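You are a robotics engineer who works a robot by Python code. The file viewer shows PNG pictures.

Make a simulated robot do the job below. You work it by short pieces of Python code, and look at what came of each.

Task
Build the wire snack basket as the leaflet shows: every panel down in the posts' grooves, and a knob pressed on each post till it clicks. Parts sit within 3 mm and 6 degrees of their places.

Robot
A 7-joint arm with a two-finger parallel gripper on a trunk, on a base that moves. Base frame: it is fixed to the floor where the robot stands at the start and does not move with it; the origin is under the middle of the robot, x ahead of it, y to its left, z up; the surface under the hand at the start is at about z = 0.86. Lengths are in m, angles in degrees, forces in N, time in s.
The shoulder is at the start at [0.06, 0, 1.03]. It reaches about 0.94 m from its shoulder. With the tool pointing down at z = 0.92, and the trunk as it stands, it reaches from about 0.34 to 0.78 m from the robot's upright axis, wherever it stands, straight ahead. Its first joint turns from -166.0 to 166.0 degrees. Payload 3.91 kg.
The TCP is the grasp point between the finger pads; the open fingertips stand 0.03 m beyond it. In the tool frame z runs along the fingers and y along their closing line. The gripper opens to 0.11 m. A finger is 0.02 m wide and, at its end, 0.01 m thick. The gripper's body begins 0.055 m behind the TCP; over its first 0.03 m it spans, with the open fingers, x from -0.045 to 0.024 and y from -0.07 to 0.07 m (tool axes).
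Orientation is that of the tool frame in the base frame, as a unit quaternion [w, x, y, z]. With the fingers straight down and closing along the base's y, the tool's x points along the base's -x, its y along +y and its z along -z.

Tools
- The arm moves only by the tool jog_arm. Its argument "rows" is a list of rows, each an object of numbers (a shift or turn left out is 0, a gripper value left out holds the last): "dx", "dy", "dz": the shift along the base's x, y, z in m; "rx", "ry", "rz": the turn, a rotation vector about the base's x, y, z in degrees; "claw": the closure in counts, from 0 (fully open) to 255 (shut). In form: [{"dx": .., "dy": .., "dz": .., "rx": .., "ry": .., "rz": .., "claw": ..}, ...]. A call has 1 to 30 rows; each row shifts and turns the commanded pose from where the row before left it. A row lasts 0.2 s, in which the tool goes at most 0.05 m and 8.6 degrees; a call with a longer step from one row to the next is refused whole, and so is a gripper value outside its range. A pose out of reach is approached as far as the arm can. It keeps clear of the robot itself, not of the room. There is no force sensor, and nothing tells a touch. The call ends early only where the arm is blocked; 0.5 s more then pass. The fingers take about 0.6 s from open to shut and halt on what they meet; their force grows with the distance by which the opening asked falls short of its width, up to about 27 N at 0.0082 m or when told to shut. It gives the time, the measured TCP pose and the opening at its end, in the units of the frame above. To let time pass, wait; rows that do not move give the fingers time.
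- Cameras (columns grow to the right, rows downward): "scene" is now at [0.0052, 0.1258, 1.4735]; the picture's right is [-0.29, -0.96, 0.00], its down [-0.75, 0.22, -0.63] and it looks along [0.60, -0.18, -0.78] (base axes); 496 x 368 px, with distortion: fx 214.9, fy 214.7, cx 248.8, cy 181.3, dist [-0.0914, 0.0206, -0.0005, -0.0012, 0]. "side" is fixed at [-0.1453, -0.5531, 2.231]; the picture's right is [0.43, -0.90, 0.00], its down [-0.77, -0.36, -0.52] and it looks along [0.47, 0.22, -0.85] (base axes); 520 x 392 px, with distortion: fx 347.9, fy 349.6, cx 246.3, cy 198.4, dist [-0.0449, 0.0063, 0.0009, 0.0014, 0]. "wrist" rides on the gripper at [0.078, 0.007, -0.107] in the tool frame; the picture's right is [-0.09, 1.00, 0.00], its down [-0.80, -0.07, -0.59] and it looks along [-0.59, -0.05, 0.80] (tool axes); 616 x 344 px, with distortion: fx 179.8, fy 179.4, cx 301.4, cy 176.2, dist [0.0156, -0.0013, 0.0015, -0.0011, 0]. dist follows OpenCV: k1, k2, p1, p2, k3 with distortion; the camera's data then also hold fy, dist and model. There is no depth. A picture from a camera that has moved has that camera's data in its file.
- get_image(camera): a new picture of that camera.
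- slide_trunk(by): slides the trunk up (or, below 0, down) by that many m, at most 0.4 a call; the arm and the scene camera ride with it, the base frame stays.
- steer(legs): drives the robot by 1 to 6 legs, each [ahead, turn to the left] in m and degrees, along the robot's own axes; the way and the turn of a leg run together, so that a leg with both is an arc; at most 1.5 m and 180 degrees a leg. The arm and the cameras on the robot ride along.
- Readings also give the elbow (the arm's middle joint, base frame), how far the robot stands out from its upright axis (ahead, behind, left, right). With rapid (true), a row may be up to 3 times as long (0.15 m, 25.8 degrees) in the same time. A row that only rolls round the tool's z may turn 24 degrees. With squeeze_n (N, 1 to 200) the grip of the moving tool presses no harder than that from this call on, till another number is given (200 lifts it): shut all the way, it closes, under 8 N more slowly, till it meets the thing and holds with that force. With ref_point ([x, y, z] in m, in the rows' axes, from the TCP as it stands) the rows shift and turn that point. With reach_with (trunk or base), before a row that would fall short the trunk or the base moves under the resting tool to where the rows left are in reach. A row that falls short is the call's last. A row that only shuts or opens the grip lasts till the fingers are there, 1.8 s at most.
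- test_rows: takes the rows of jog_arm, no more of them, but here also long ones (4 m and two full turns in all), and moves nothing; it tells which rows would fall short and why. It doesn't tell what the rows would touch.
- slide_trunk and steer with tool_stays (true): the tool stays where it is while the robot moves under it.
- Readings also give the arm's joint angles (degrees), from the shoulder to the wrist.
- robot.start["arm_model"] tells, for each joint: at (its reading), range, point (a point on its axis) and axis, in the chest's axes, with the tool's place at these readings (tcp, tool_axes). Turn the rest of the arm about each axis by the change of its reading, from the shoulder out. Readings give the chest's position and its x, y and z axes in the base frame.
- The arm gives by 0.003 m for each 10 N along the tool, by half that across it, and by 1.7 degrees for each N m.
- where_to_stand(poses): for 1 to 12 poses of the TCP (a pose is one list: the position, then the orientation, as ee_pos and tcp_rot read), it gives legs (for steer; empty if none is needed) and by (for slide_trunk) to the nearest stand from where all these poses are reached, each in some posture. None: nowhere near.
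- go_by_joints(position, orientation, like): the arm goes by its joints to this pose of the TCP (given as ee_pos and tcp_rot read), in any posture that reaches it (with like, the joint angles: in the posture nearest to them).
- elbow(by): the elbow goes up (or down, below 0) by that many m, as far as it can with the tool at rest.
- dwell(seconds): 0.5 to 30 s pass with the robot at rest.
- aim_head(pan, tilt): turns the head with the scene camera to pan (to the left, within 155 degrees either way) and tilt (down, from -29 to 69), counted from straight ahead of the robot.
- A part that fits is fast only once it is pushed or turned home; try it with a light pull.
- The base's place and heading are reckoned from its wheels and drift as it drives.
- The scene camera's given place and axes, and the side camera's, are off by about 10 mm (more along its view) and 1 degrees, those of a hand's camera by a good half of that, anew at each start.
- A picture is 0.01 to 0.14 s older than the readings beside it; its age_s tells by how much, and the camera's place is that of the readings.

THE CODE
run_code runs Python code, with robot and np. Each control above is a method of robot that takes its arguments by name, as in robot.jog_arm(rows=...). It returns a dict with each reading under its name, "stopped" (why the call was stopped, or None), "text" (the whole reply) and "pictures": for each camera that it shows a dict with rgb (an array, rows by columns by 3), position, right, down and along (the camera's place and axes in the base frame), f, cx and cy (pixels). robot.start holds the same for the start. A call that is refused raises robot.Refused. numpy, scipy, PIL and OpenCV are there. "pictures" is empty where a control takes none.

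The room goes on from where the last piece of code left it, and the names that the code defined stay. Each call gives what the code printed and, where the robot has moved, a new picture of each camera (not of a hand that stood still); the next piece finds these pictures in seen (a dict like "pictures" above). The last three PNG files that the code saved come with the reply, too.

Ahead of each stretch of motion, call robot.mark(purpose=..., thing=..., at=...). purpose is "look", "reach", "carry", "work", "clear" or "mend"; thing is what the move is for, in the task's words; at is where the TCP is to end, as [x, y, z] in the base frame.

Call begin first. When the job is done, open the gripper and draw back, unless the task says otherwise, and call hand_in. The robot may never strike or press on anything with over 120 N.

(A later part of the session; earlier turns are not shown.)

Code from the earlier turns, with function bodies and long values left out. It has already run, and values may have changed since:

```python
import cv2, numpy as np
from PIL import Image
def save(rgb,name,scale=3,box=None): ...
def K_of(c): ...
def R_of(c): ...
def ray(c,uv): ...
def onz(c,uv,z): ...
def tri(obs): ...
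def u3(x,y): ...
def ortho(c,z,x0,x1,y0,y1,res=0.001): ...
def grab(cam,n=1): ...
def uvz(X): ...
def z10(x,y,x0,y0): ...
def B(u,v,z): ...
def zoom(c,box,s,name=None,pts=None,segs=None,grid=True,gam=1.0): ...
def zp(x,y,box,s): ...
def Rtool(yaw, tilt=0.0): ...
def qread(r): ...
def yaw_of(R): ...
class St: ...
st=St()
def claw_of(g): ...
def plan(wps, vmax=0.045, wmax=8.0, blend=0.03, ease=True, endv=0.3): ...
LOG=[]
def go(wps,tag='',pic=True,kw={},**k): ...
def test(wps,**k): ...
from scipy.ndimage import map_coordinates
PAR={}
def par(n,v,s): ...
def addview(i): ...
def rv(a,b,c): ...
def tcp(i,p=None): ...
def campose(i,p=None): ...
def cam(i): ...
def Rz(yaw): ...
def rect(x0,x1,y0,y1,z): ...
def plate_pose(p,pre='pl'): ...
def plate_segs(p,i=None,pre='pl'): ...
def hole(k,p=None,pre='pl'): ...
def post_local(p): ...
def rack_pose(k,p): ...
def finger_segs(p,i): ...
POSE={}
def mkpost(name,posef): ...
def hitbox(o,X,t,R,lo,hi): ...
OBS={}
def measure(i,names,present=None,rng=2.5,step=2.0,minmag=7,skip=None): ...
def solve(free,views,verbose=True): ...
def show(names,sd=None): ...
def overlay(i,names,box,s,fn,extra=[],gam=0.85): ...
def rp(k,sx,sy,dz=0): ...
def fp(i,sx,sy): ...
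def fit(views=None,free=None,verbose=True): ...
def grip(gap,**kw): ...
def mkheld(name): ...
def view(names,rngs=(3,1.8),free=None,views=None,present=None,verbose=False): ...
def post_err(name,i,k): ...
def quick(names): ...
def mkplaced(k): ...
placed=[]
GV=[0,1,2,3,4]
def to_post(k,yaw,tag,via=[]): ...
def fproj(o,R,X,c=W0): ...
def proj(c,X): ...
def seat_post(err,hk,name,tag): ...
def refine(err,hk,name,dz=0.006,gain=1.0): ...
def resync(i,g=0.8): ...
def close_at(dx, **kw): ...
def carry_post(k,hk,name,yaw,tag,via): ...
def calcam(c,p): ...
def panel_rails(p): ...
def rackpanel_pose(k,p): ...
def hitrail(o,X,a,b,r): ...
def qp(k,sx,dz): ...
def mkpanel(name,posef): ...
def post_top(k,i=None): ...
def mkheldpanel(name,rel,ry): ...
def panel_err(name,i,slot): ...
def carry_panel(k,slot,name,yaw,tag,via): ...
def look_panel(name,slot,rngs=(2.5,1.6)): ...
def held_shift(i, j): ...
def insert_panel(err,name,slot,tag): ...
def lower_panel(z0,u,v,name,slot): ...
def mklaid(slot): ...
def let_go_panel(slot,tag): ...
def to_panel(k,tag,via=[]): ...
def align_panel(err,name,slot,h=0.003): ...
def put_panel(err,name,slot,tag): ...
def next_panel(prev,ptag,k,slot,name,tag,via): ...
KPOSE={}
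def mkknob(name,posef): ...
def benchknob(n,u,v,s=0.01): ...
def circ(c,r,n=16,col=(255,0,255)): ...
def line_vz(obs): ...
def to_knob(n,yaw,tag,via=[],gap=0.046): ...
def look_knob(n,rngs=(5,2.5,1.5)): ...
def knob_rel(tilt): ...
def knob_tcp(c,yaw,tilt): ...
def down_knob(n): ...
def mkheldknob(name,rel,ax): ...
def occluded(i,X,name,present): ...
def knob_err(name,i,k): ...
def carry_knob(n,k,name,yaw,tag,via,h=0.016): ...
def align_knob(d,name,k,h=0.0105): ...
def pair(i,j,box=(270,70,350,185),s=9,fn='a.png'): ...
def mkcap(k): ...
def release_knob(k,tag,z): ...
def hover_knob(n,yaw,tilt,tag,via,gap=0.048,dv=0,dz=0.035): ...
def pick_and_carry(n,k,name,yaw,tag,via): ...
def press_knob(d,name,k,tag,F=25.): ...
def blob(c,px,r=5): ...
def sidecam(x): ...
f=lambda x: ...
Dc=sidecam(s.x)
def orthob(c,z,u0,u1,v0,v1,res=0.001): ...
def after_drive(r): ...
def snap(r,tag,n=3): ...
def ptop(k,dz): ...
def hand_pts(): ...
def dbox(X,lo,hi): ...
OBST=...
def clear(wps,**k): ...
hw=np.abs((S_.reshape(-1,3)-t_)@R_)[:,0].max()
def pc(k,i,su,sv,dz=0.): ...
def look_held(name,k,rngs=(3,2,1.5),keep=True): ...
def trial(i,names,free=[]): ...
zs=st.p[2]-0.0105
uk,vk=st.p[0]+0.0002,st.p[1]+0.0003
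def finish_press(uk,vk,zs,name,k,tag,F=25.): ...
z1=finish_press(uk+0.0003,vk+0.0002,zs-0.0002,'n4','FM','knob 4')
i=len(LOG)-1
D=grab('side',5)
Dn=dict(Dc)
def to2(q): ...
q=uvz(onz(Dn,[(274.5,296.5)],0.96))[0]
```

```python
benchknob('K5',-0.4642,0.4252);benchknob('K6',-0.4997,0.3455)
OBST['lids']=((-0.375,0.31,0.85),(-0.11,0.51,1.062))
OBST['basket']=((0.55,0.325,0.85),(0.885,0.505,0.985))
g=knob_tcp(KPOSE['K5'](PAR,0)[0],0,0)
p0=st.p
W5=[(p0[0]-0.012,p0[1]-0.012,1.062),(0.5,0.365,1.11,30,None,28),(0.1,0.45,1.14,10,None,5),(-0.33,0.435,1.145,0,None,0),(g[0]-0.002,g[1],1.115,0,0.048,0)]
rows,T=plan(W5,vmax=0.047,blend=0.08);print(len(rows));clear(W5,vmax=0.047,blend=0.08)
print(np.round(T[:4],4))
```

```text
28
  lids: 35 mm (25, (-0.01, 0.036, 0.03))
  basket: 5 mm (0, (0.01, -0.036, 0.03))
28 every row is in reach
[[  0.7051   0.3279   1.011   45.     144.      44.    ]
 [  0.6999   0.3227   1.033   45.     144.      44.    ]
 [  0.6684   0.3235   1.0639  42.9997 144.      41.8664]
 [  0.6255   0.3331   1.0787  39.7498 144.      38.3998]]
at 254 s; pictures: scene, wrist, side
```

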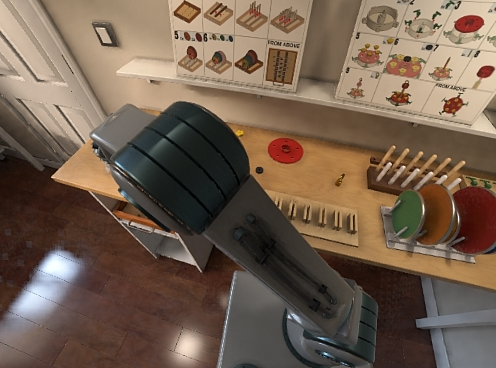

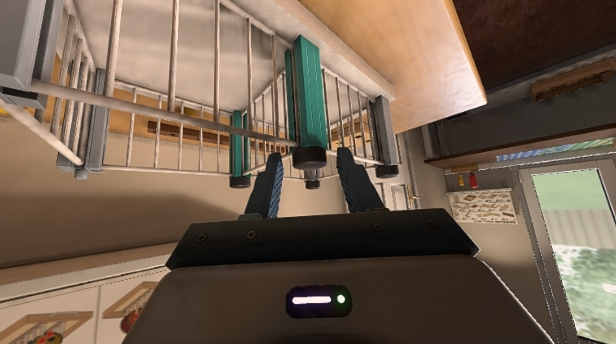

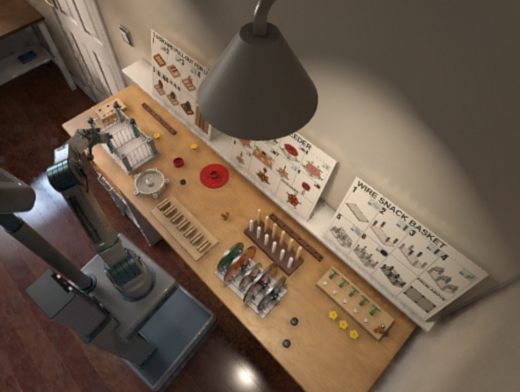

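```python
W5[0]=(p0[0]-0.018,p0[1]-0.018,1.09);W5[1]=(0.5,0.365,1.125,30,None,28)
clear(W5,vmax=0.047,blend=0.08)
robot.mark(purpose='reach',thing='knob 5',at=B(*g).tolist())
go(W5,'above knob 5',vmax=0.047,blend=0.08)
i=len(LOG)-1;addview(i)
overlay(i,['K5','K6'],(220,20,420,170),6,'a.png',gam=0.8)
```

```text
lids: 35 mm (26, (-0.01, 0.036, 0.03))
  basket: 5 mm (0, (0.01, -0.036, 0.03))
29 every row is in reach
[103] above knob 5 rows 29 t 260.6 cmd [-0.4662  0.4252  1.115 ] yaw 0.0 read-cmd mm [-0.6 -0.9 -0.5] rot [-0.09  0.13  0.15] gap 0.0471 q [51.1, 52.8, -45.8, 37.3, 35.4, 98.4, -68.2] chest z 1.0307
at 261 s; pictures: scene, wrist, side, a.png
```

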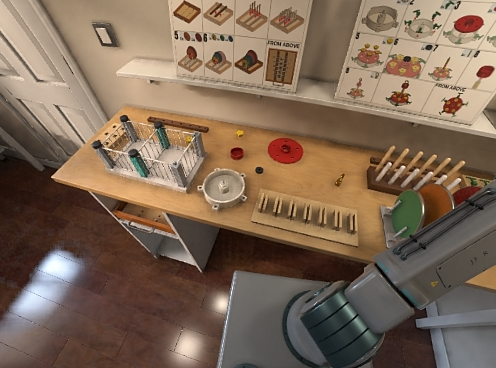

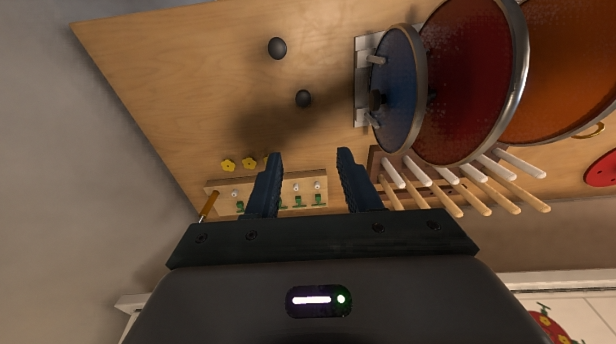

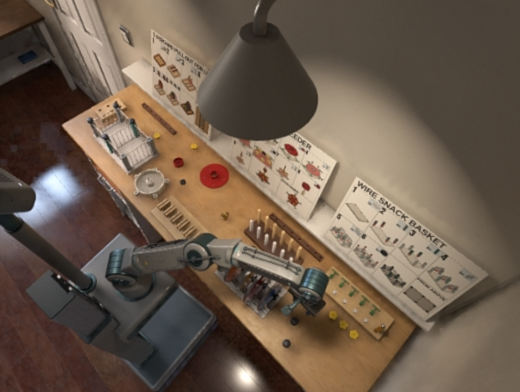

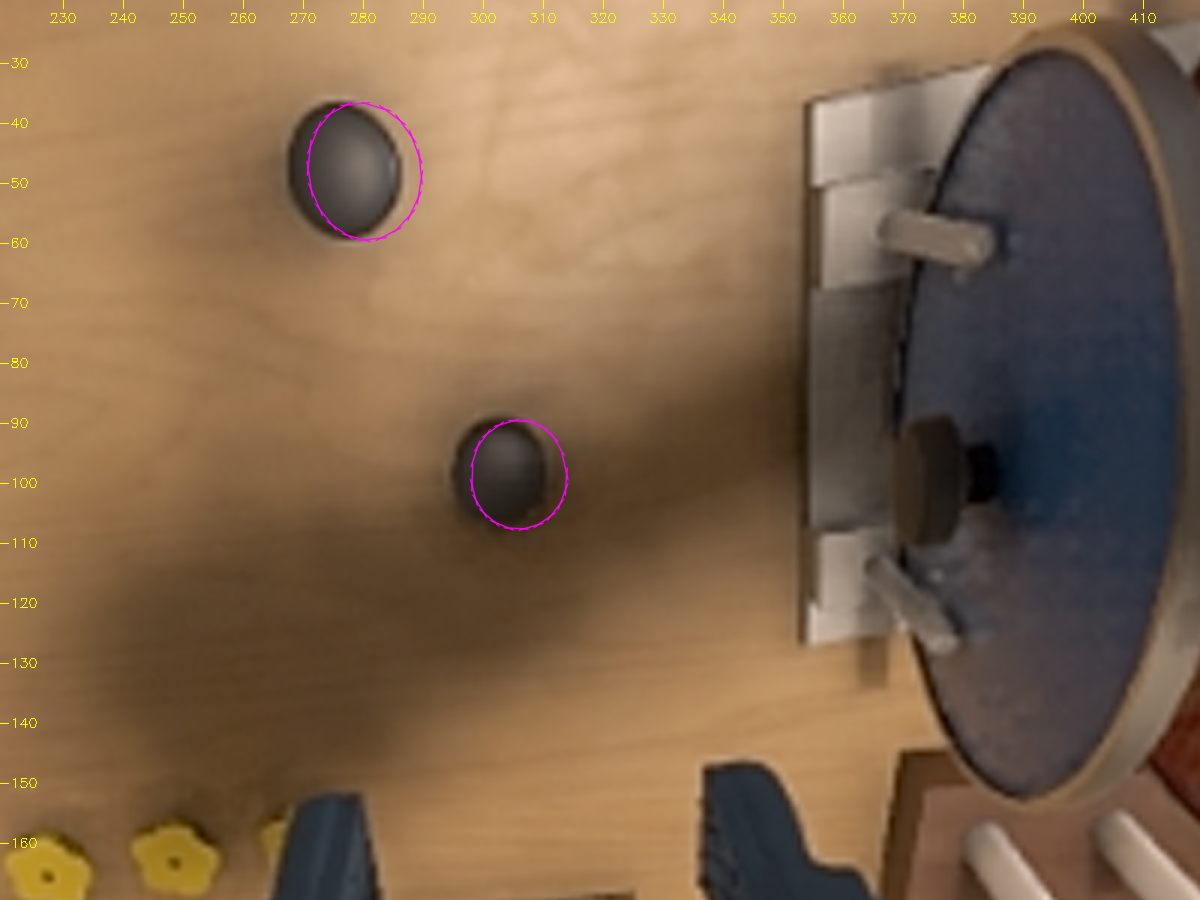

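```python
i=103;GV.append(i)
PAR['K5_u']-=0.005;PAR['K6_u']-=0.005
i,sd=view(['K5','K6'],views=GV,rngs=(3,2,1.5));show(['K5_u','K5_v','K6_u','K6_v','be_z'],sd)
print('lid knob face',uvz(onz(cam(i),[(368.3,100)],0.955))[0],'rack edge',uvz(onz(cam(i),[(353,90)],0.86))[0],'lid top',uvz(onz(cam(i),[(417,90)],1.025))[0],'elbow',uvz(st.r['elbow'])[0])
overlay(i,['K5','K6'],(250,20,350,120),8,'b.png',gam=0.8)
g=knob_tcp(KPOSE['K5'](PAR,0)[0],0,0);print(g)
OBST['lids']=((-0.378,0.31,0.85),(-0.11,0.51,1.062))
clear([(g[0],g[1],g[2]+0.05),(g[0],g[1],g[2])],blend=0.01)
```

```text
view 103: fit-cmd mm [-0.52 -0.94 -0.71] fit-read [ 0.04  0.01 -0.21] res {'K5': 20, 'K6': 36}
K5_u -470.17±0.77, K5_v 423.61±0.79, K6_u -505.15±0.73, K6_v 344.95±0.72, be_z 857.95±0.31
lid knob face [-0.3778  0.4129  0.955 ] rack edge [-0.3767  0.4186  0.86  ] lid top [-0.354   0.3886  1.025 ] elbow [-0.1593  0.2784  1.2391]
[-0.4702  0.4236  0.8903]
  pegs: 90 mm (4, (-0.045, 0.072, -0.055))
  block: 85 mm (6, (-0.045, 0.072, -0.055))
  lids: 19 mm (3, (0.03, 0.072, -0.055))
7 every row is in reach
at 261 s; pictures: scene, wrist, side, b.png
```

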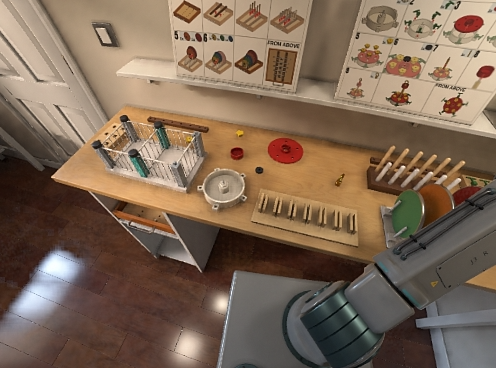

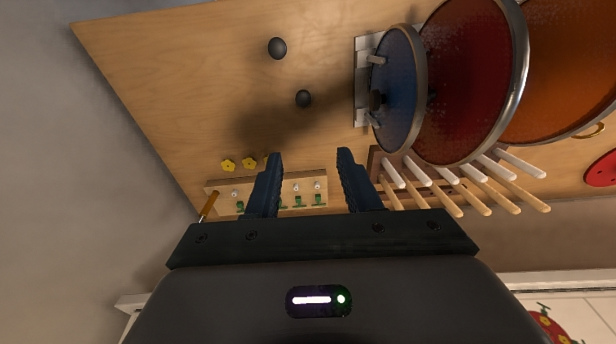

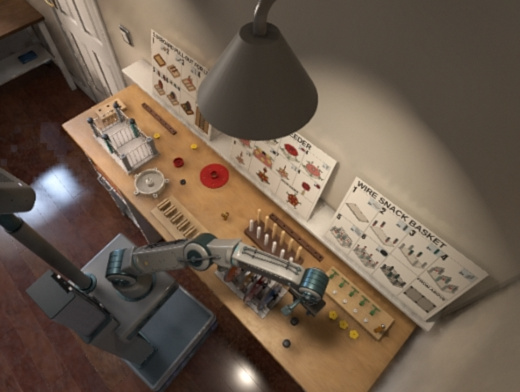

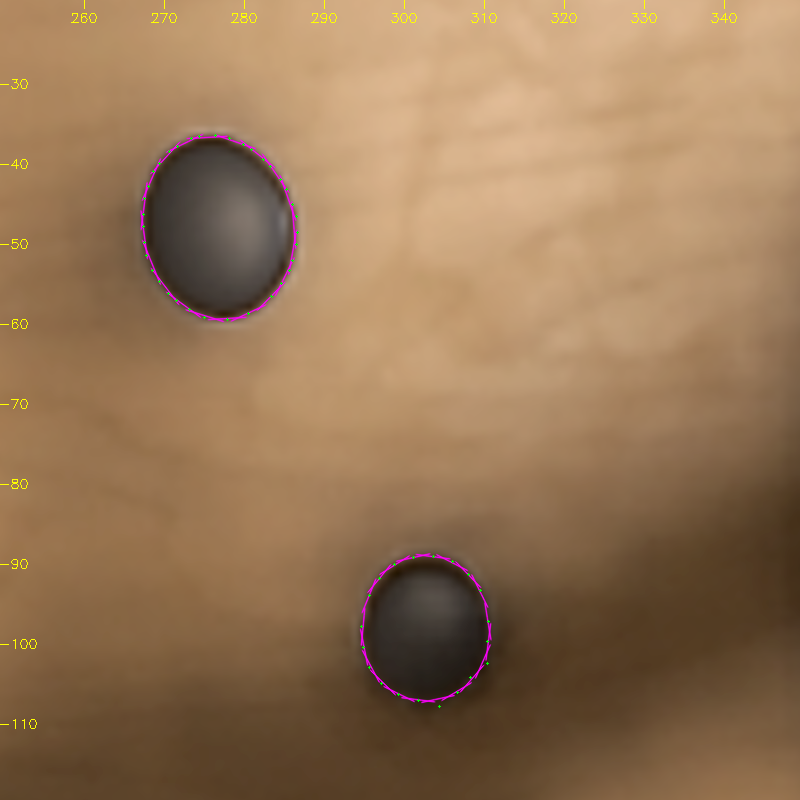

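```python
def down_from_high(n):
    resync(len(LOG)-1,0.5)
    g=knob_tcp(KPOSE[n](PAR,0)[0],st.yaw,st.tilt);z0=st.p[2];H=z0-g[2]-0.0007
    w=np.array([.5,1,1,1,1,.75,.5,.3,.15]);f=np.cumsum(w)/w.sum();fx=np.minimum(1,f/f[2]);P=np.c_[st.p[0]+(g[0]-st.p[0])*fx,st.p[1]+(g[1]-st.p[1])*fx,z0-H*f]
    dP=np.diff(np.vstack([st.p,P]),axis=0);rows=[dict(zip(('dx','dy','dz'),map(float,B(*x)))) for x in dP]
    assert np.linalg.norm(dP,axis=1).max()<0.05
    r=robot.jog_arm(rows=rows);st.p=P[-1].copy();st.r=r
    print(r['stopped'],'read-cmd',np.round(1000*(uvz(r['ee_pos'])[0]-st.p),1),'elbow',uvz(r['elbow'])[0],r['joint angles'])
    snap(r,'at knob');d=look_knob(n,(3,2,1.5));t,R=tcp(len(LOG)-1);rel=d@R-knob_rel(st.tilt);print('rel mm',1000*rel);return rel
rel=down_from_high('K5')
```

```text
None read-cmd [0.8 0.7 0.3] elbow [-0.1507  0.3255  1.1902] [44.3, 60.9, -44.5, 63.8, 40.9, 69.9, -77.5]
view 104: fit-cmd mm [0.51 0.52 0.26] fit-read [-0.33 -0.14 -0.08] res {'fing': 18, 'K5': 16}
kn_R 14.52±0.06, kn_h 13.29±0.27, kn_c 1.27±0.31, be_z 857.95±0.31, K5_u -469.60±0.54, K5_v 423.85±0.55
knob centre in tool mm [ 0.3854  0.007  26.6271] in bench [  0.0567  -0.2774 -26.6283]
rel mm [0.3854 0.007  0.9565]
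at 263 s; pictures: scene, wrist, side, a.png
```

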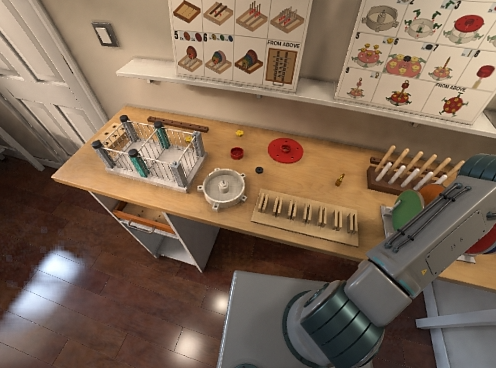

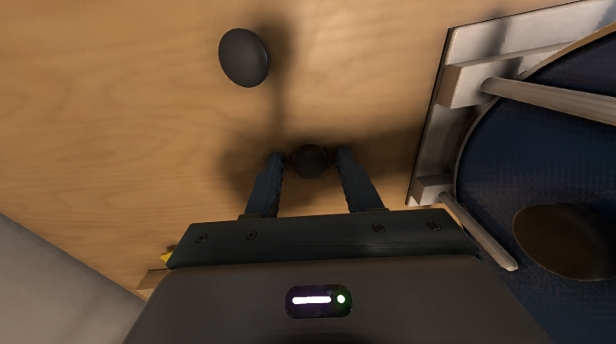

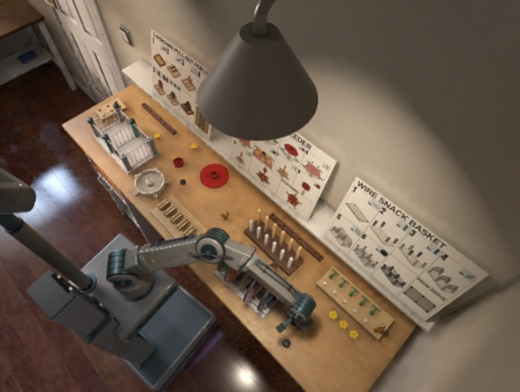

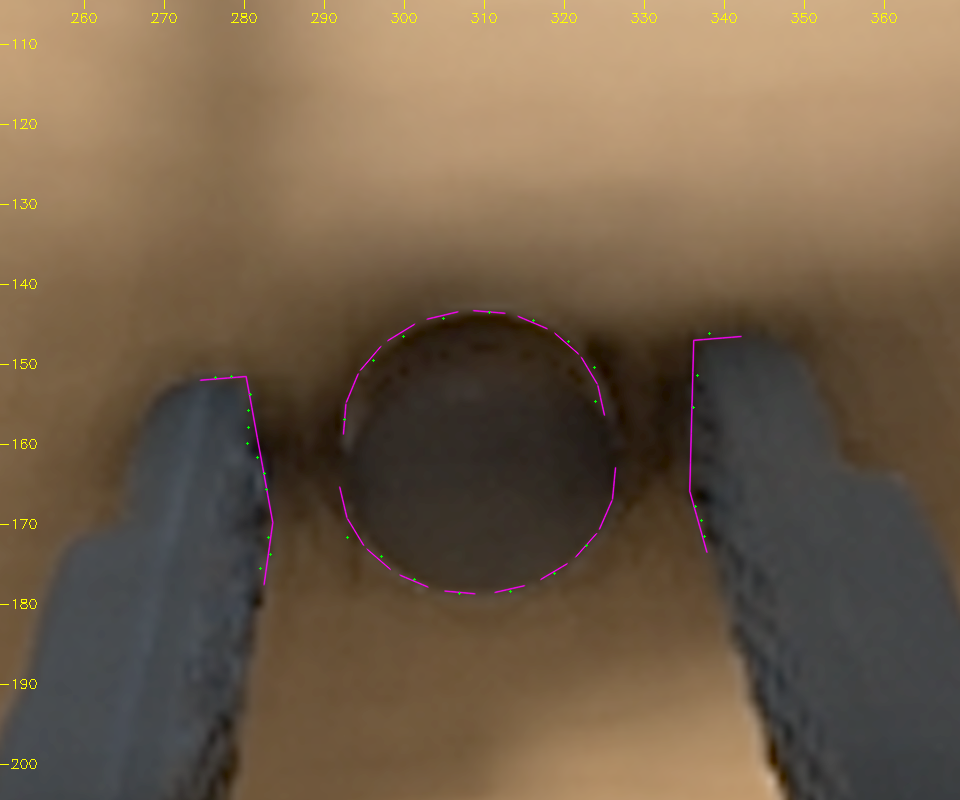

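```python
def carry2(n,k,name,yaw,tag,via,h=0.016):
    i0=len(LOG)-1;t,R=tcp(i0);c=KPOSE[n](PAR,i0)[0];rel=(c-t)@R;ax=R.T@np.array([0,0,1.])
    g=uvz(post_top(k,i0)+[0,0,h+PAR['kn_h']/2]-Rtool(yaw,st.tilt).apply([rel[0],0,rel[2]]))[0]
    wps=via+[(g[0],g[1],g[2]+0.05,yaw),(g[0],g[1],g[2])]
    kw=dict(vmax=0.0495,blend=0.07,endv=0.2)
    rows,T=plan(wps,**kw);print(len(rows),np.round(T[-5:,:3]-g,4).tolist());clear(wps,**kw)
    tx=robot.test_rows(rows=rows[:30])['text']
    if 'every row' not in tx or len(rows)>30: return
    resync(i0,0.6); close_at(R[:,1]*rel[1] if abs(rel[1])>0.0012 else [0,0,0])
    if not 0.025<st.r['finger_gap']<0.031: print('bad grip'); return
    robot.mark(purpose='carry',thing=tag,at=B(g[0],g[1],g[2]-h).tolist())
    mkheldknob(name,rel,ax)
    go(wps,'over '+k,**kw)
    return look_held(name,k,(4,2.5,1.5))
NAMES=['PFM','PFR','PBR','PBM','PFL','PBL']
p0=st.p
via=[(p0[0]-0.002,p0[1],1.125,0),(-0.27,0.43,1.145,8),(0.15,0.46,1.13,45),(0.5,0.485,1.095,72)]
gg=uvz(post_top('BR',104))[0];wps=via+[(gg[0],gg[1],1.08,75),(None,None,1.031)]
rows,T=plan(wps,vmax=0.0495,blend=0.07,endv=0.2);print(len(rows));print(np.round(T,3)[[0,1,2,3,4,5,6,7,8,9,-6,-5,-4,-3,-2,-1]]);clear(wps,vmax=0.0495,blend=0.07,endv=0.2)
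```

```text
28
[[ -0.47    0.424   0.891   0.    143.727   0.   ]
 [ -0.47    0.424   0.916   0.    143.727   0.   ]
 [ -0.471   0.424   0.965   0.    143.727   0.   ]
 [ -0.471   0.424   1.014   0.    143.727   0.   ]
 [ -0.471   0.424   1.064   0.016 143.727   0.   ]
 [ -0.455   0.424   1.109   0.687 143.727   0.   ]
 [ -0.412   0.426   1.131   2.399 143.727   0.   ]
 [ -0.363   0.427   1.136   4.337 143.727   0.   ]
 [ -0.313   0.429   1.14    6.4   143.727   0.   ]
 [ -0.264   0.431   1.143   9.216 143.727   0.   ]
 [  0.423   0.479   1.103  66.037 143.727   0.   ]
 [  0.472   0.483   1.097  69.683 143.727   0.   ]
 [  0.52    0.487   1.09   72.783 143.727   0.   ]
 [  0.564   0.492   1.072  74.777 143.727   0.   ]
 [  0.57    0.492   1.041  75.    143.727   0.   ]
 [  0.57    0.492   1.031  75.    143.727   0.   ]]
  shelf: 57 mm (26, (-0.045, -0.072, -0.055))
  pegs: 90 mm (0, (-0.045, 0.072, -0.055))
  block: 91 mm (0, (-0.045, 0.072, -0.055))
  lids: 20 mm (0, (-0.045, 0.072, -0.055))
  basket: 16 mm (27, (-0.01, 0.036, 0.03))
28 every row is in reach
at 263 s; pictures: scene, wrist, side
```

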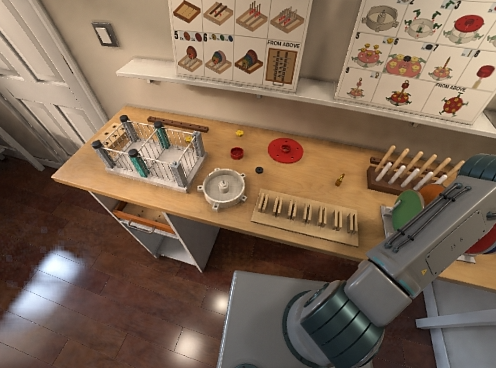

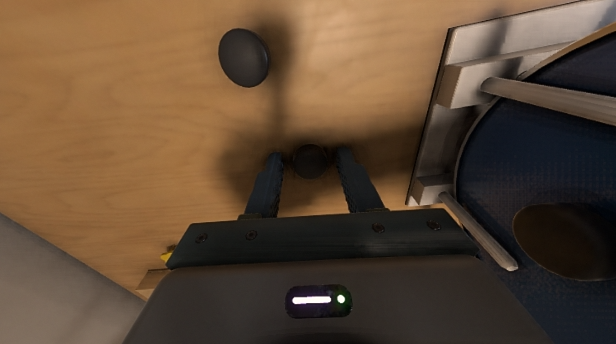

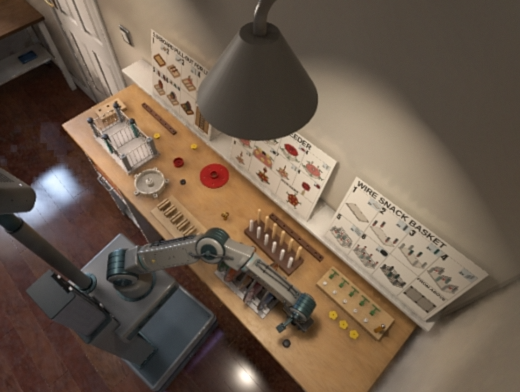

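```python
d=carry2('K5','BR','n5',75,'knob 5',via,h=0.017)
i=len(LOG)-1
overlay(i,['plate','n5']+placed,(100,40,500,280),3,'b.png',gam=0.7)
```

```text
28 [[-0.098, -0.0091, 0.065], [-0.0492, -0.005, 0.0586], [-0.0048, -0.0005, 0.0409], [0.0, 0.0, 0.0099], [0.0, 0.0, 0.0]]
  shelf: 57 mm (27, (-0.045, -0.072, -0.085))
  pegs: 90 mm (0, (-0.045, 0.072, -0.055))
  block: 91 mm (0, (-0.045, 0.072, -0.055))
  lids: 20 mm (0, (-0.045, 0.072, -0.055))
  basket: 17 mm (27, (-0.01, 0.036, 0.03))
28 every row is in reach
grip 0.0281 None
[105] over BR rows 28 t 269.4 cmd [0.57   0.4922 1.0325] yaw 75.0 read-cmd mm [-0.2 -1.1  1.7] rot [-0.14  0.33 -0.25] gap 0.0281 q [-47.5, 48.5, -18.2, 51.9, 13.8, 81.1, -32.6] chest z 1.0281
view 105: fit-cmd mm [ 0.17 -0.25  0.17] fit-read [ 0.37  0.8  -1.56] res {'n5': 12, 'PFM': 37, 'PFR': 97, 'PBR': 58}
n5_x 0.21±0.31, n5_y -0.02±0.21, n5_z 26.42±0.43, n5_rx -0.00±0.30, n5_ry -0.12±0.98, p2_u 718.32±0.37, p2_v 415.21±0.37, p2_y 0.76±0.05
n5 underside - post top mm [ 0.77  0.41 17.31] lean(u,v) deg [-0.24 -0.33]
at 269 s; pictures: scene, wrist, side, a.png, b.png
```

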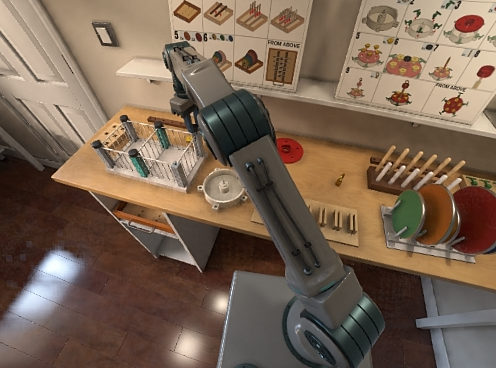

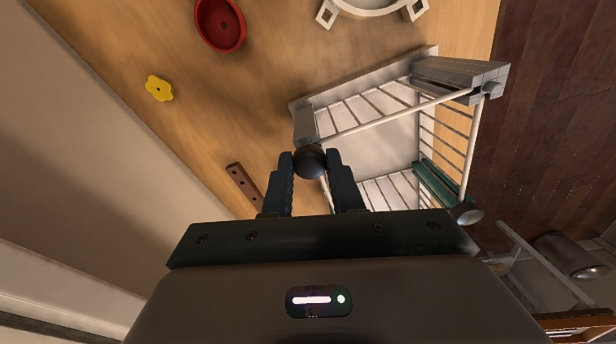

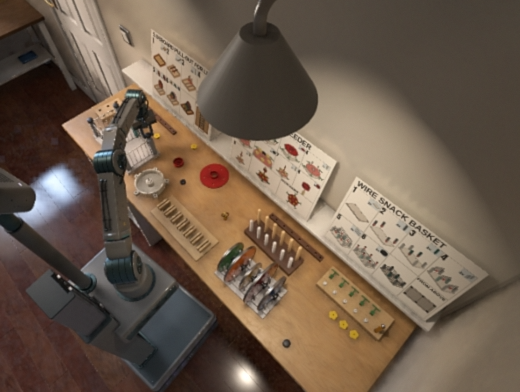

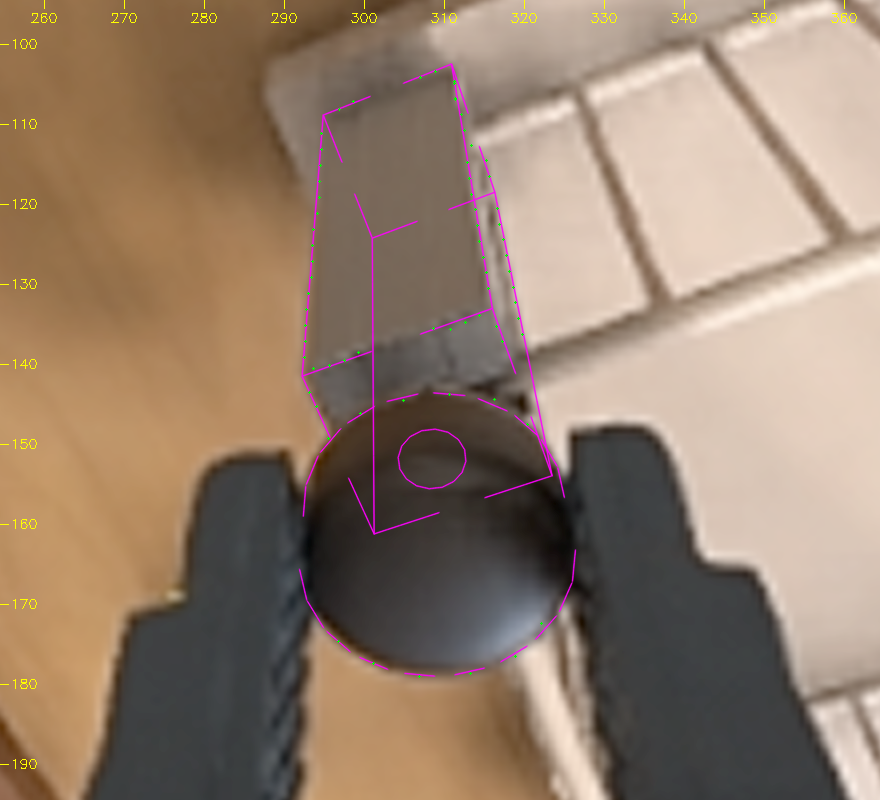

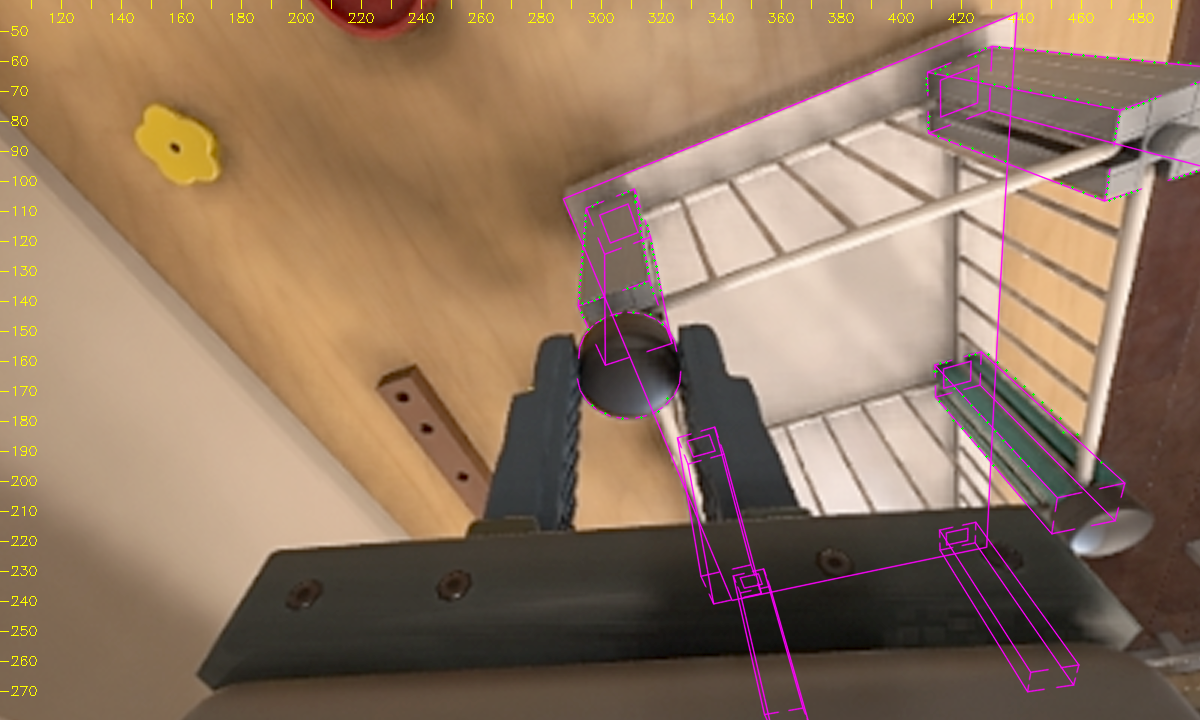

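```python
d=align_knob(d,'n5','BR')
i=len(LOG)-1;P0=dict(PAR)
def trial(i,names,name,k):
    keep={q:OBS.pop(q) for q in list(OBS) if q[0]==i and q[1] not in names}
    sd=fit([i],[],False);print(names,end=' ');knob_err(name,i,k);OBS.update(keep);PAR.update(P0)
trial(i,['PBR'],'n5','BR')
```

```text
[106] align rows 3 t 270.3 cmd [0.5694 0.4915 1.0258] yaw 75.0 read-cmd mm [-0.7  0.  -0.6] rot [0.02 0.32 0.1 ] gap 0.0281 q [-48.5, 48.7, -20.4, 53.0, 15.5, 80.3, -34.0] chest z 1.0279
view 106: fit-cmd mm [-0.15  0.29 -0.34] fit-read [0.57 0.25 0.29] res {'n5': 12, 'PFM': 31, 'PFR': 101, 'PBR': 55}
n5_x 0.16±0.29, n5_y -0.00±0.17, n5_z 26.37±0.40, n5_rx -0.00±0.30, n5_ry -0.20±0.97, p2_u 718.11±0.32, p2_v 415.12±0.32, p2_y 0.76±0.05
n5 underside - post top mm [ 0.12  0.3  10.2 ] lean(u,v) deg [-0.3  -0.23]
['PBR'] n5 underside - post top mm [ 0.05  0.28 10.35] lean(u,v) deg [-0.27 -0.18]
at 270 s; pictures: scene, wrist, side, a.png
```

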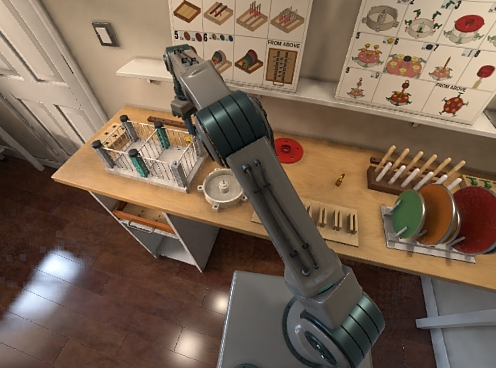

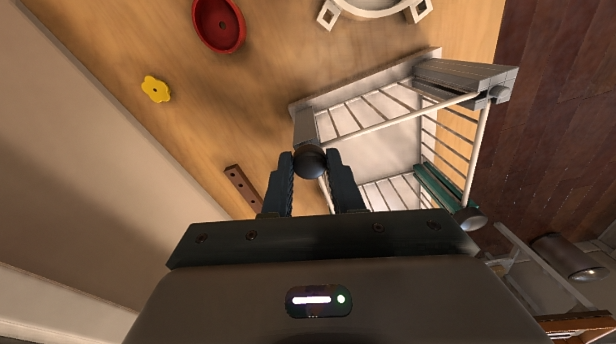

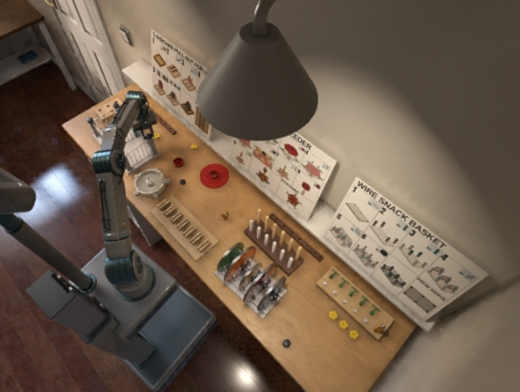

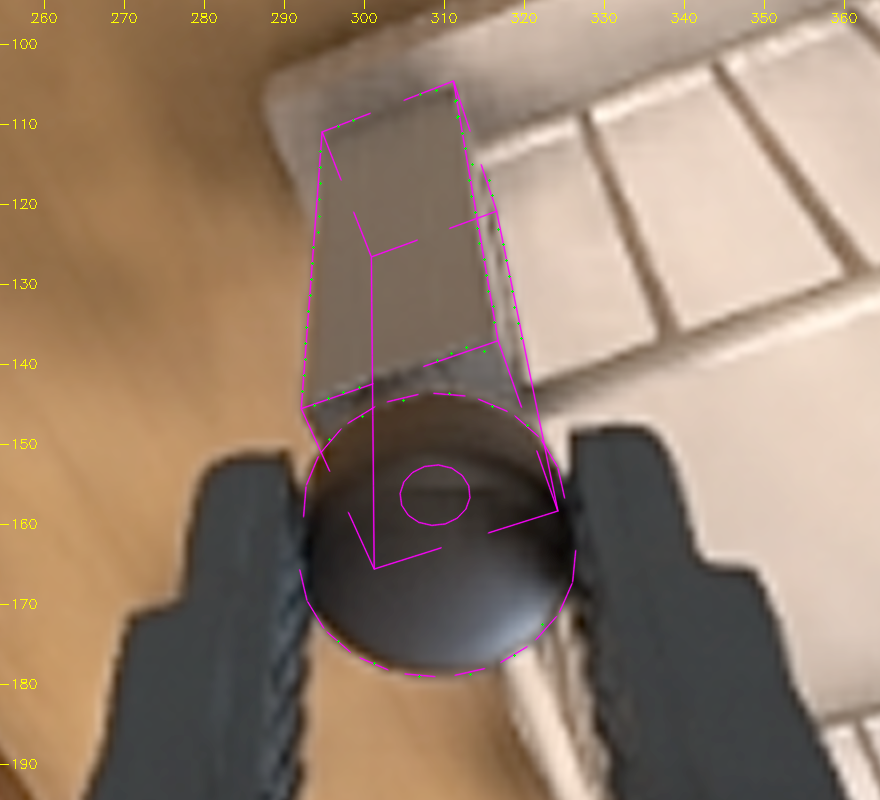

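```python
def press2(d,name,k,tag):
    global uk,vk,zs
    resync(len(LOG)-1,0.6)
    zs=st.p[2]-d[2]; uk,vk=st.p[0]-0.85*d[0],st.p[1]-0.85*d[1]
    robot.mark(purpose='work',thing=tag+': press on the post',at=B(uk,vk,zs).tolist())
    r=go([(uk,vk,zs+0.008),(uk,vk,zs+0.0035)],'on pin',vmax=0.003,blend=0.001,pic=False)
    if uvz(r['ee_pos'])[0][2]-st.p[2]>0.0022:
        snap(r,'on pin');d=look_held(name,k,(2,1.5),keep=False)
        if d[2]>0.006: print('stalled on the pin'); return None
    return finish_press(uk,vk,zs,name,k,tag)
z1=press2(d,'n5','BR','knob 5');print(z1)
pair(len(LOG)-2,len(LOG)-1,(275,95,365,185),8,'b.png')
```

```text
[107] on pin rows 4 t 271.2 cmd [0.5692 0.4914 1.0189] yaw 75.0 read-cmd mm [ 0.4 -1.1  0.5] rot [0.02 0.32 0.1 ] gap 0.0281 q [-48.6, 48.9, -20.3, 53.6, 15.5, 79.5, -34.0] chest z 1.0278
[107] press rows 5 t 272.4 cmd [0.5692 0.4914 1.0075] yaw 75.0 read-cmd mm [-2.5  0.1  8.3] rot [-0.3   0.5   0.26] gap 0.0281 q [-48.6, 48.9, -20.1, 54.6, 15.5, 78.3, -34.2] chest z 1.0291
view 107: fit-cmd mm [-1.07 -0.23  7.83] fit-read [ 1.39 -0.35 -0.44] res {'n5': 12, 'PFM': 30, 'PFR': 80, 'PBR': 41}
n5 underside - post top mm [-0.9  -0.21  0.07] lean(u,v) deg [-0.47 -0.39]
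[108] pull rows 4 t 273.3 cmd [0.5692 0.4914 1.0194] yaw 75.0 read-cmd mm [-0.3 -0.9 -0.3] rot [-0.14  0.33  0.16] gap 0.0281 q [-48.6, 48.8, -20.0, 53.9, 15.3, 79.3, -33.9] chest z 1.0298
view 108: fit-cmd mm [ 0.68  0.8  -1.66] fit-read [ 0.97  1.73 -1.34] res {'PFM': 32, 'PFR': 111}
n5 underside - post top mm [0.63 0.71 2.47] lean(u,v) deg [-0.08 -0.2 ]
1.0154262723359717
at 273 s; pictures: scene, wrist, side, a.png, b.png
```

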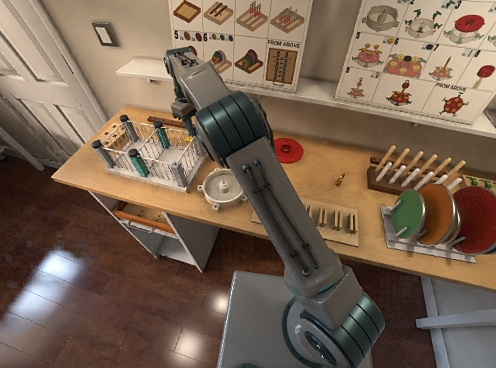

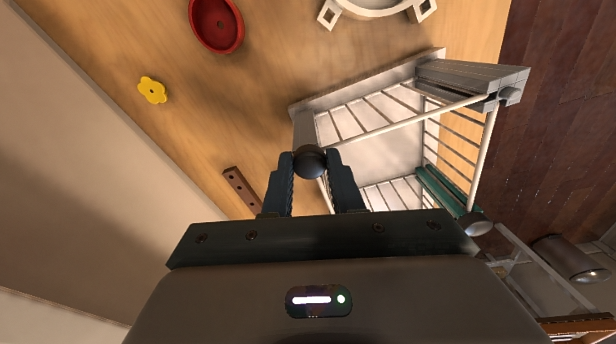

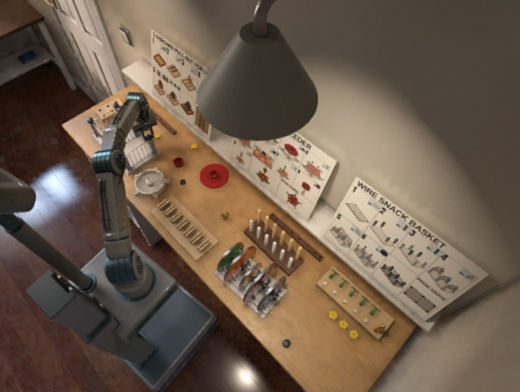

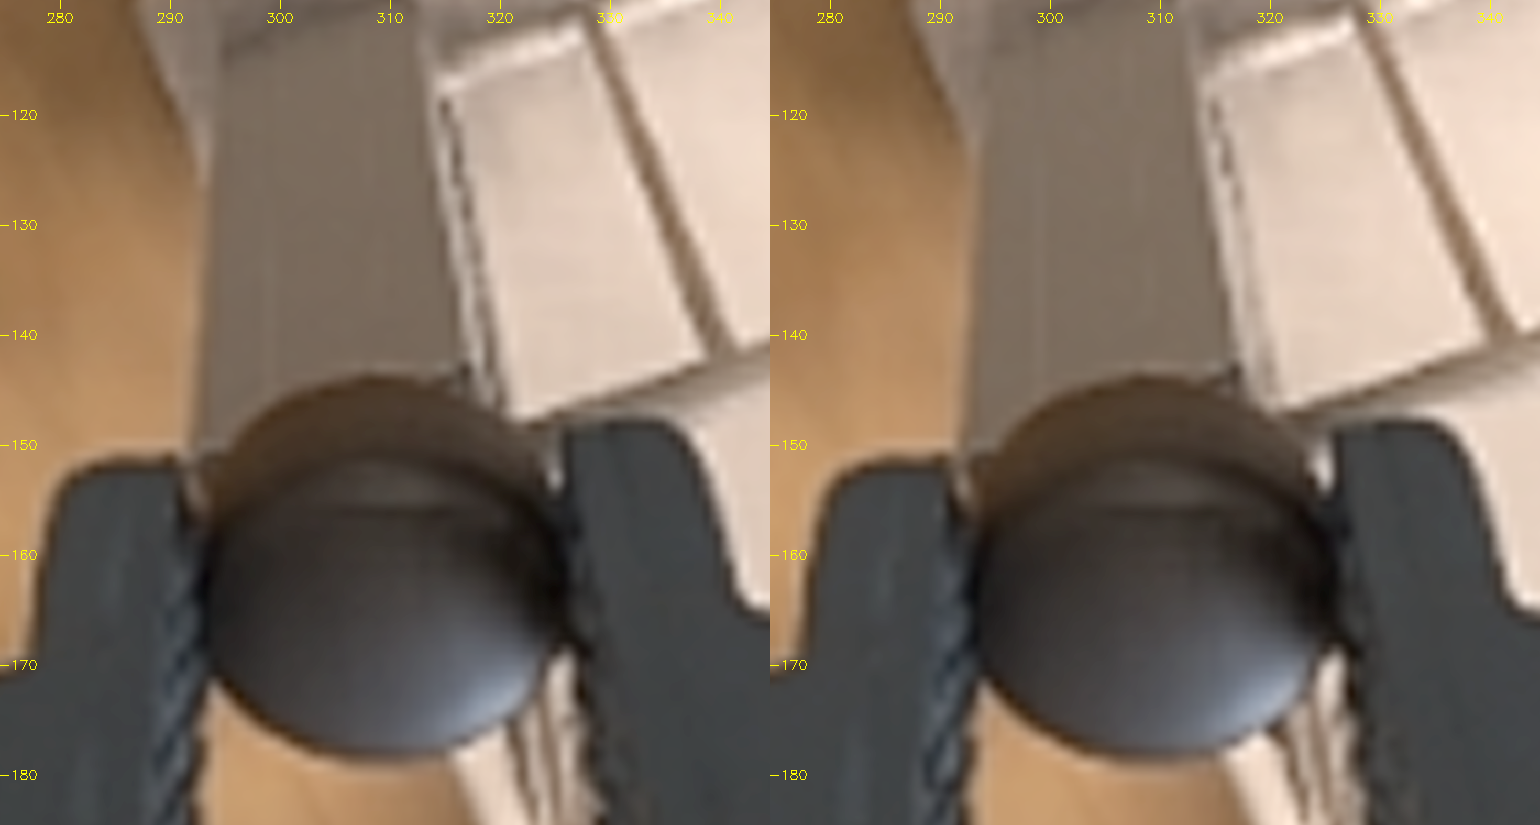

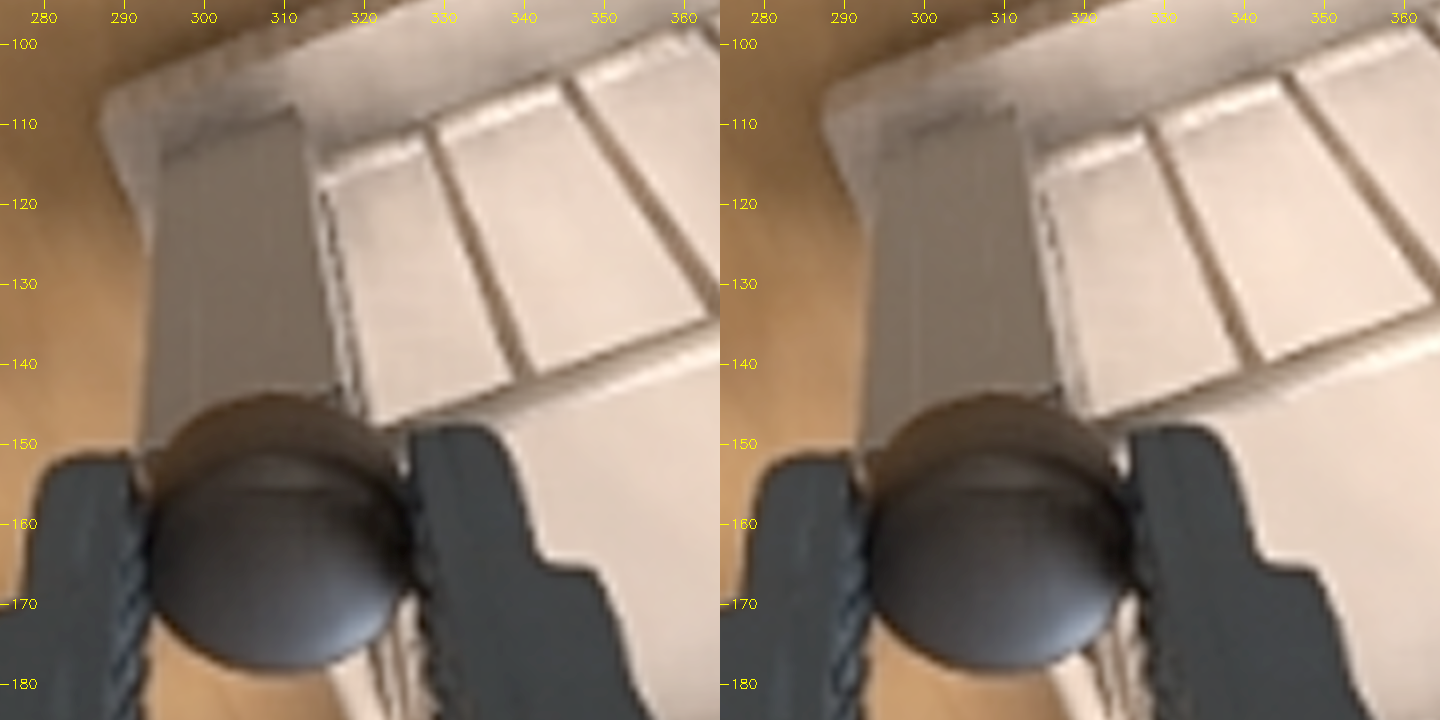

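```python
def check_latch(ip,iq,k,boxes):
    A=zoom(cam(ip),(280,135,330,160),16,gam=0.7);Bq=zoom(cam(iq),(280,135,330,160),16,gam=0.7)
    for j,im in((ip,A),(iq,Bq)):
        c=cam(j);t,R=POSE['P'+k](PAR,j)
        for su,sv in((-1,-1),(-1,1)):
            q=proj(c,t+B(su*hw,sv*hw,0))[0];print(j,'corner if the post stayed down',np.round(q,2))
    Image.fromarray(np.vstack([A,Bq])).save('a.png')
    for x0,y0,x1,y1 in boxes:
        a=LOG[ip]['cam']['rgb'].astype(float).mean(2);b=LOG[iq]['cam']['rgb'].astype(float).mean(2)
        yy,xx=np.mgrid[y0:y1,x0:x1];best=[]
        for dy in np.arange(-3,3.01,.1):
            for dx in np.arange(-1.5,1.51,.1):
                w=map_coordinates(b[y0-8:y1+8,x0-8:x1+8],[yy-y0+8+dy,xx-x0+8+dx],order=3);best.append((np.corrcoef(w.ravel(),a[y0:y1,x0:x1].ravel())[0,1],round(dx,1),round(dy,1)))
        print((x0,y0,x1,y1),max(best))
check_latch(107,108,'BR',[(289,146,296,154),(312,139,318,146),(334,136,346,146),(284,100,296,112)])
```

```text
107 corner if the post stayed down [317.58 143.47]
107 corner if the post stayed down [291.67 151.79]
108 corner if the post stayed down [317.89 140.31]
108 corner if the post stayed down [292.12 148.71]
(289, 146, 296, 154) (np.float64(0.9933237649470252), np.float64(0.0), np.float64(-0.1))
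(312, 139, 318, 146) (np.float64(0.9969190436325206), np.float64(0.0), np.float64(0.0))
(334, 136, 346, 146) (np.float64(0.9871038844859189), np.float64(0.9), np.float64(-1.5))
(284, 100, 296, 112) (np.float64(0.9601078965813473), np.float64(0.5), np.float64(-0.5))
at 273 s; pictures: a.png
```

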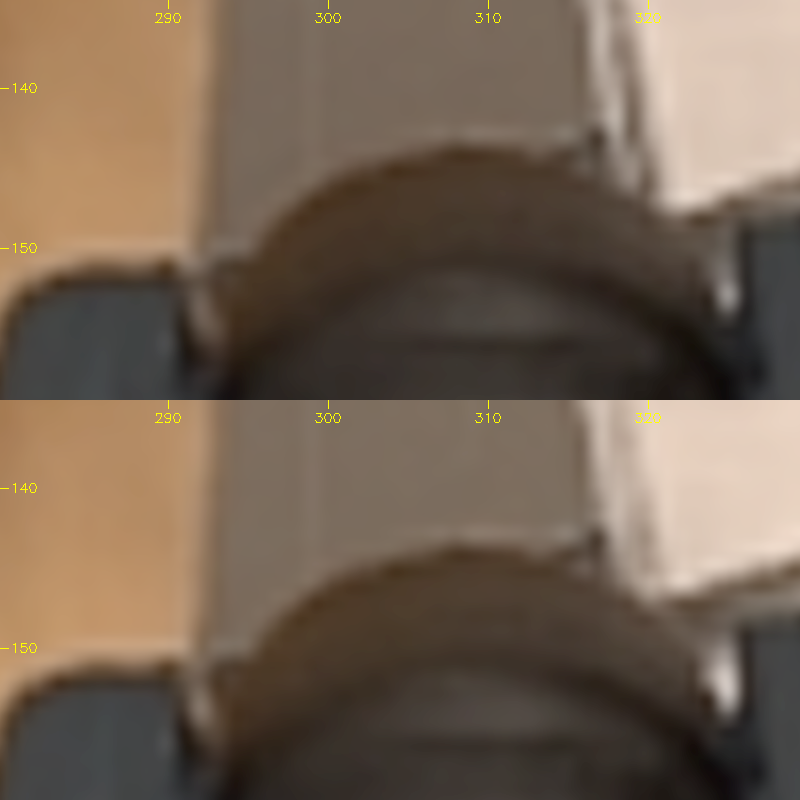

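```python
release_knob('BR','knob 5',z1-0.002)
i=len(LOG)-1
pair(107,i,(275,95,365,185),8,'a.png')
g=knob_tcp(KPOSE['K6'](PAR,0)[0],-30,0);p0=st.p
W6=[(p0[0],p0[1],1.095),(0.15,0.45,1.135,30),(-0.30,0.375,1.145,-20),(g[0],g[1],1.13,-30),(g[0],g[1],g[2]+0.04,-30,0.048,0)]
kw=dict(vmax=0.0495,blend=0.06,endv=0.25)
rows,T=plan(W6,**kw);print(len(rows));print(np.round(T,3)[[0,1,2,3,4,-9,-8,-7,-6,-5,-4,-3,-2,-1]]);clear(W6,**kw)
```

```text
[109] reseat rows 2 t 273.8 cmd [0.5692 0.4914 1.0134] yaw 75.0 read-cmd mm [-0.1 -1.1  2.1] rot [-0.22  0.42  0.16] gap 0.0281 q [-48.5, 49.0, -20.0, 54.2, 15.3, 78.8, -34.0] chest z 1.03
grip 0.0484 None t 274.4 read-cmd [-0.8 -0.6  0.9]
view 109: fit-cmd mm [ 0.64 -0.02 -0.43] fit-read [ 1.45  0.6  -1.31] res {'CBR': 19, 'PFM': 30, 'PFR': 112, 'PBR': 40, 'PBM': 7}
CBR_dz -0.25
29
[[  0.569   0.491   1.013  75.    144.      0.   ]
 [  0.569   0.491   1.038  75.    144.      0.   ]
 [  0.558   0.49    1.083  73.768 144.      0.   ]
 [  0.513   0.486   1.1    69.008 144.      0.   ]
 [  0.465   0.481   1.105  63.844 144.      0.   ]
 [ -0.351   0.368   1.141 -22.445 144.      0.   ]
 [ -0.398   0.361   1.138 -24.811 144.      0.   ]
 [ -0.446   0.354   1.134 -27.152 144.      0.   ]
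 [ -0.49    0.347   1.116 -29.268 143.979   0.   ]
 [ -0.505   0.345   1.071 -29.997 143.92    0.   ]
 [ -0.505   0.345   1.023 -30.    143.853   0.   ]
 [ -0.505   0.345   0.974 -30.    143.787   0.   ]
 [ -0.505   0.345   0.942 -30.    143.744   0.   ]
 [ -0.505   0.345   0.93  -30.    143.727   0.   ]]
  shelf: 57 mm (0, (-0.045, -0.072, -0.085))
  lids: 45 mm (22, (0.01, 0.036, 0.03))
  basket: 6 mm (0, (-0.01, 0.036, 0.03))
29 every row is in reach
at 274 s; pictures: scene, wrist, side, b.png, a.png
```

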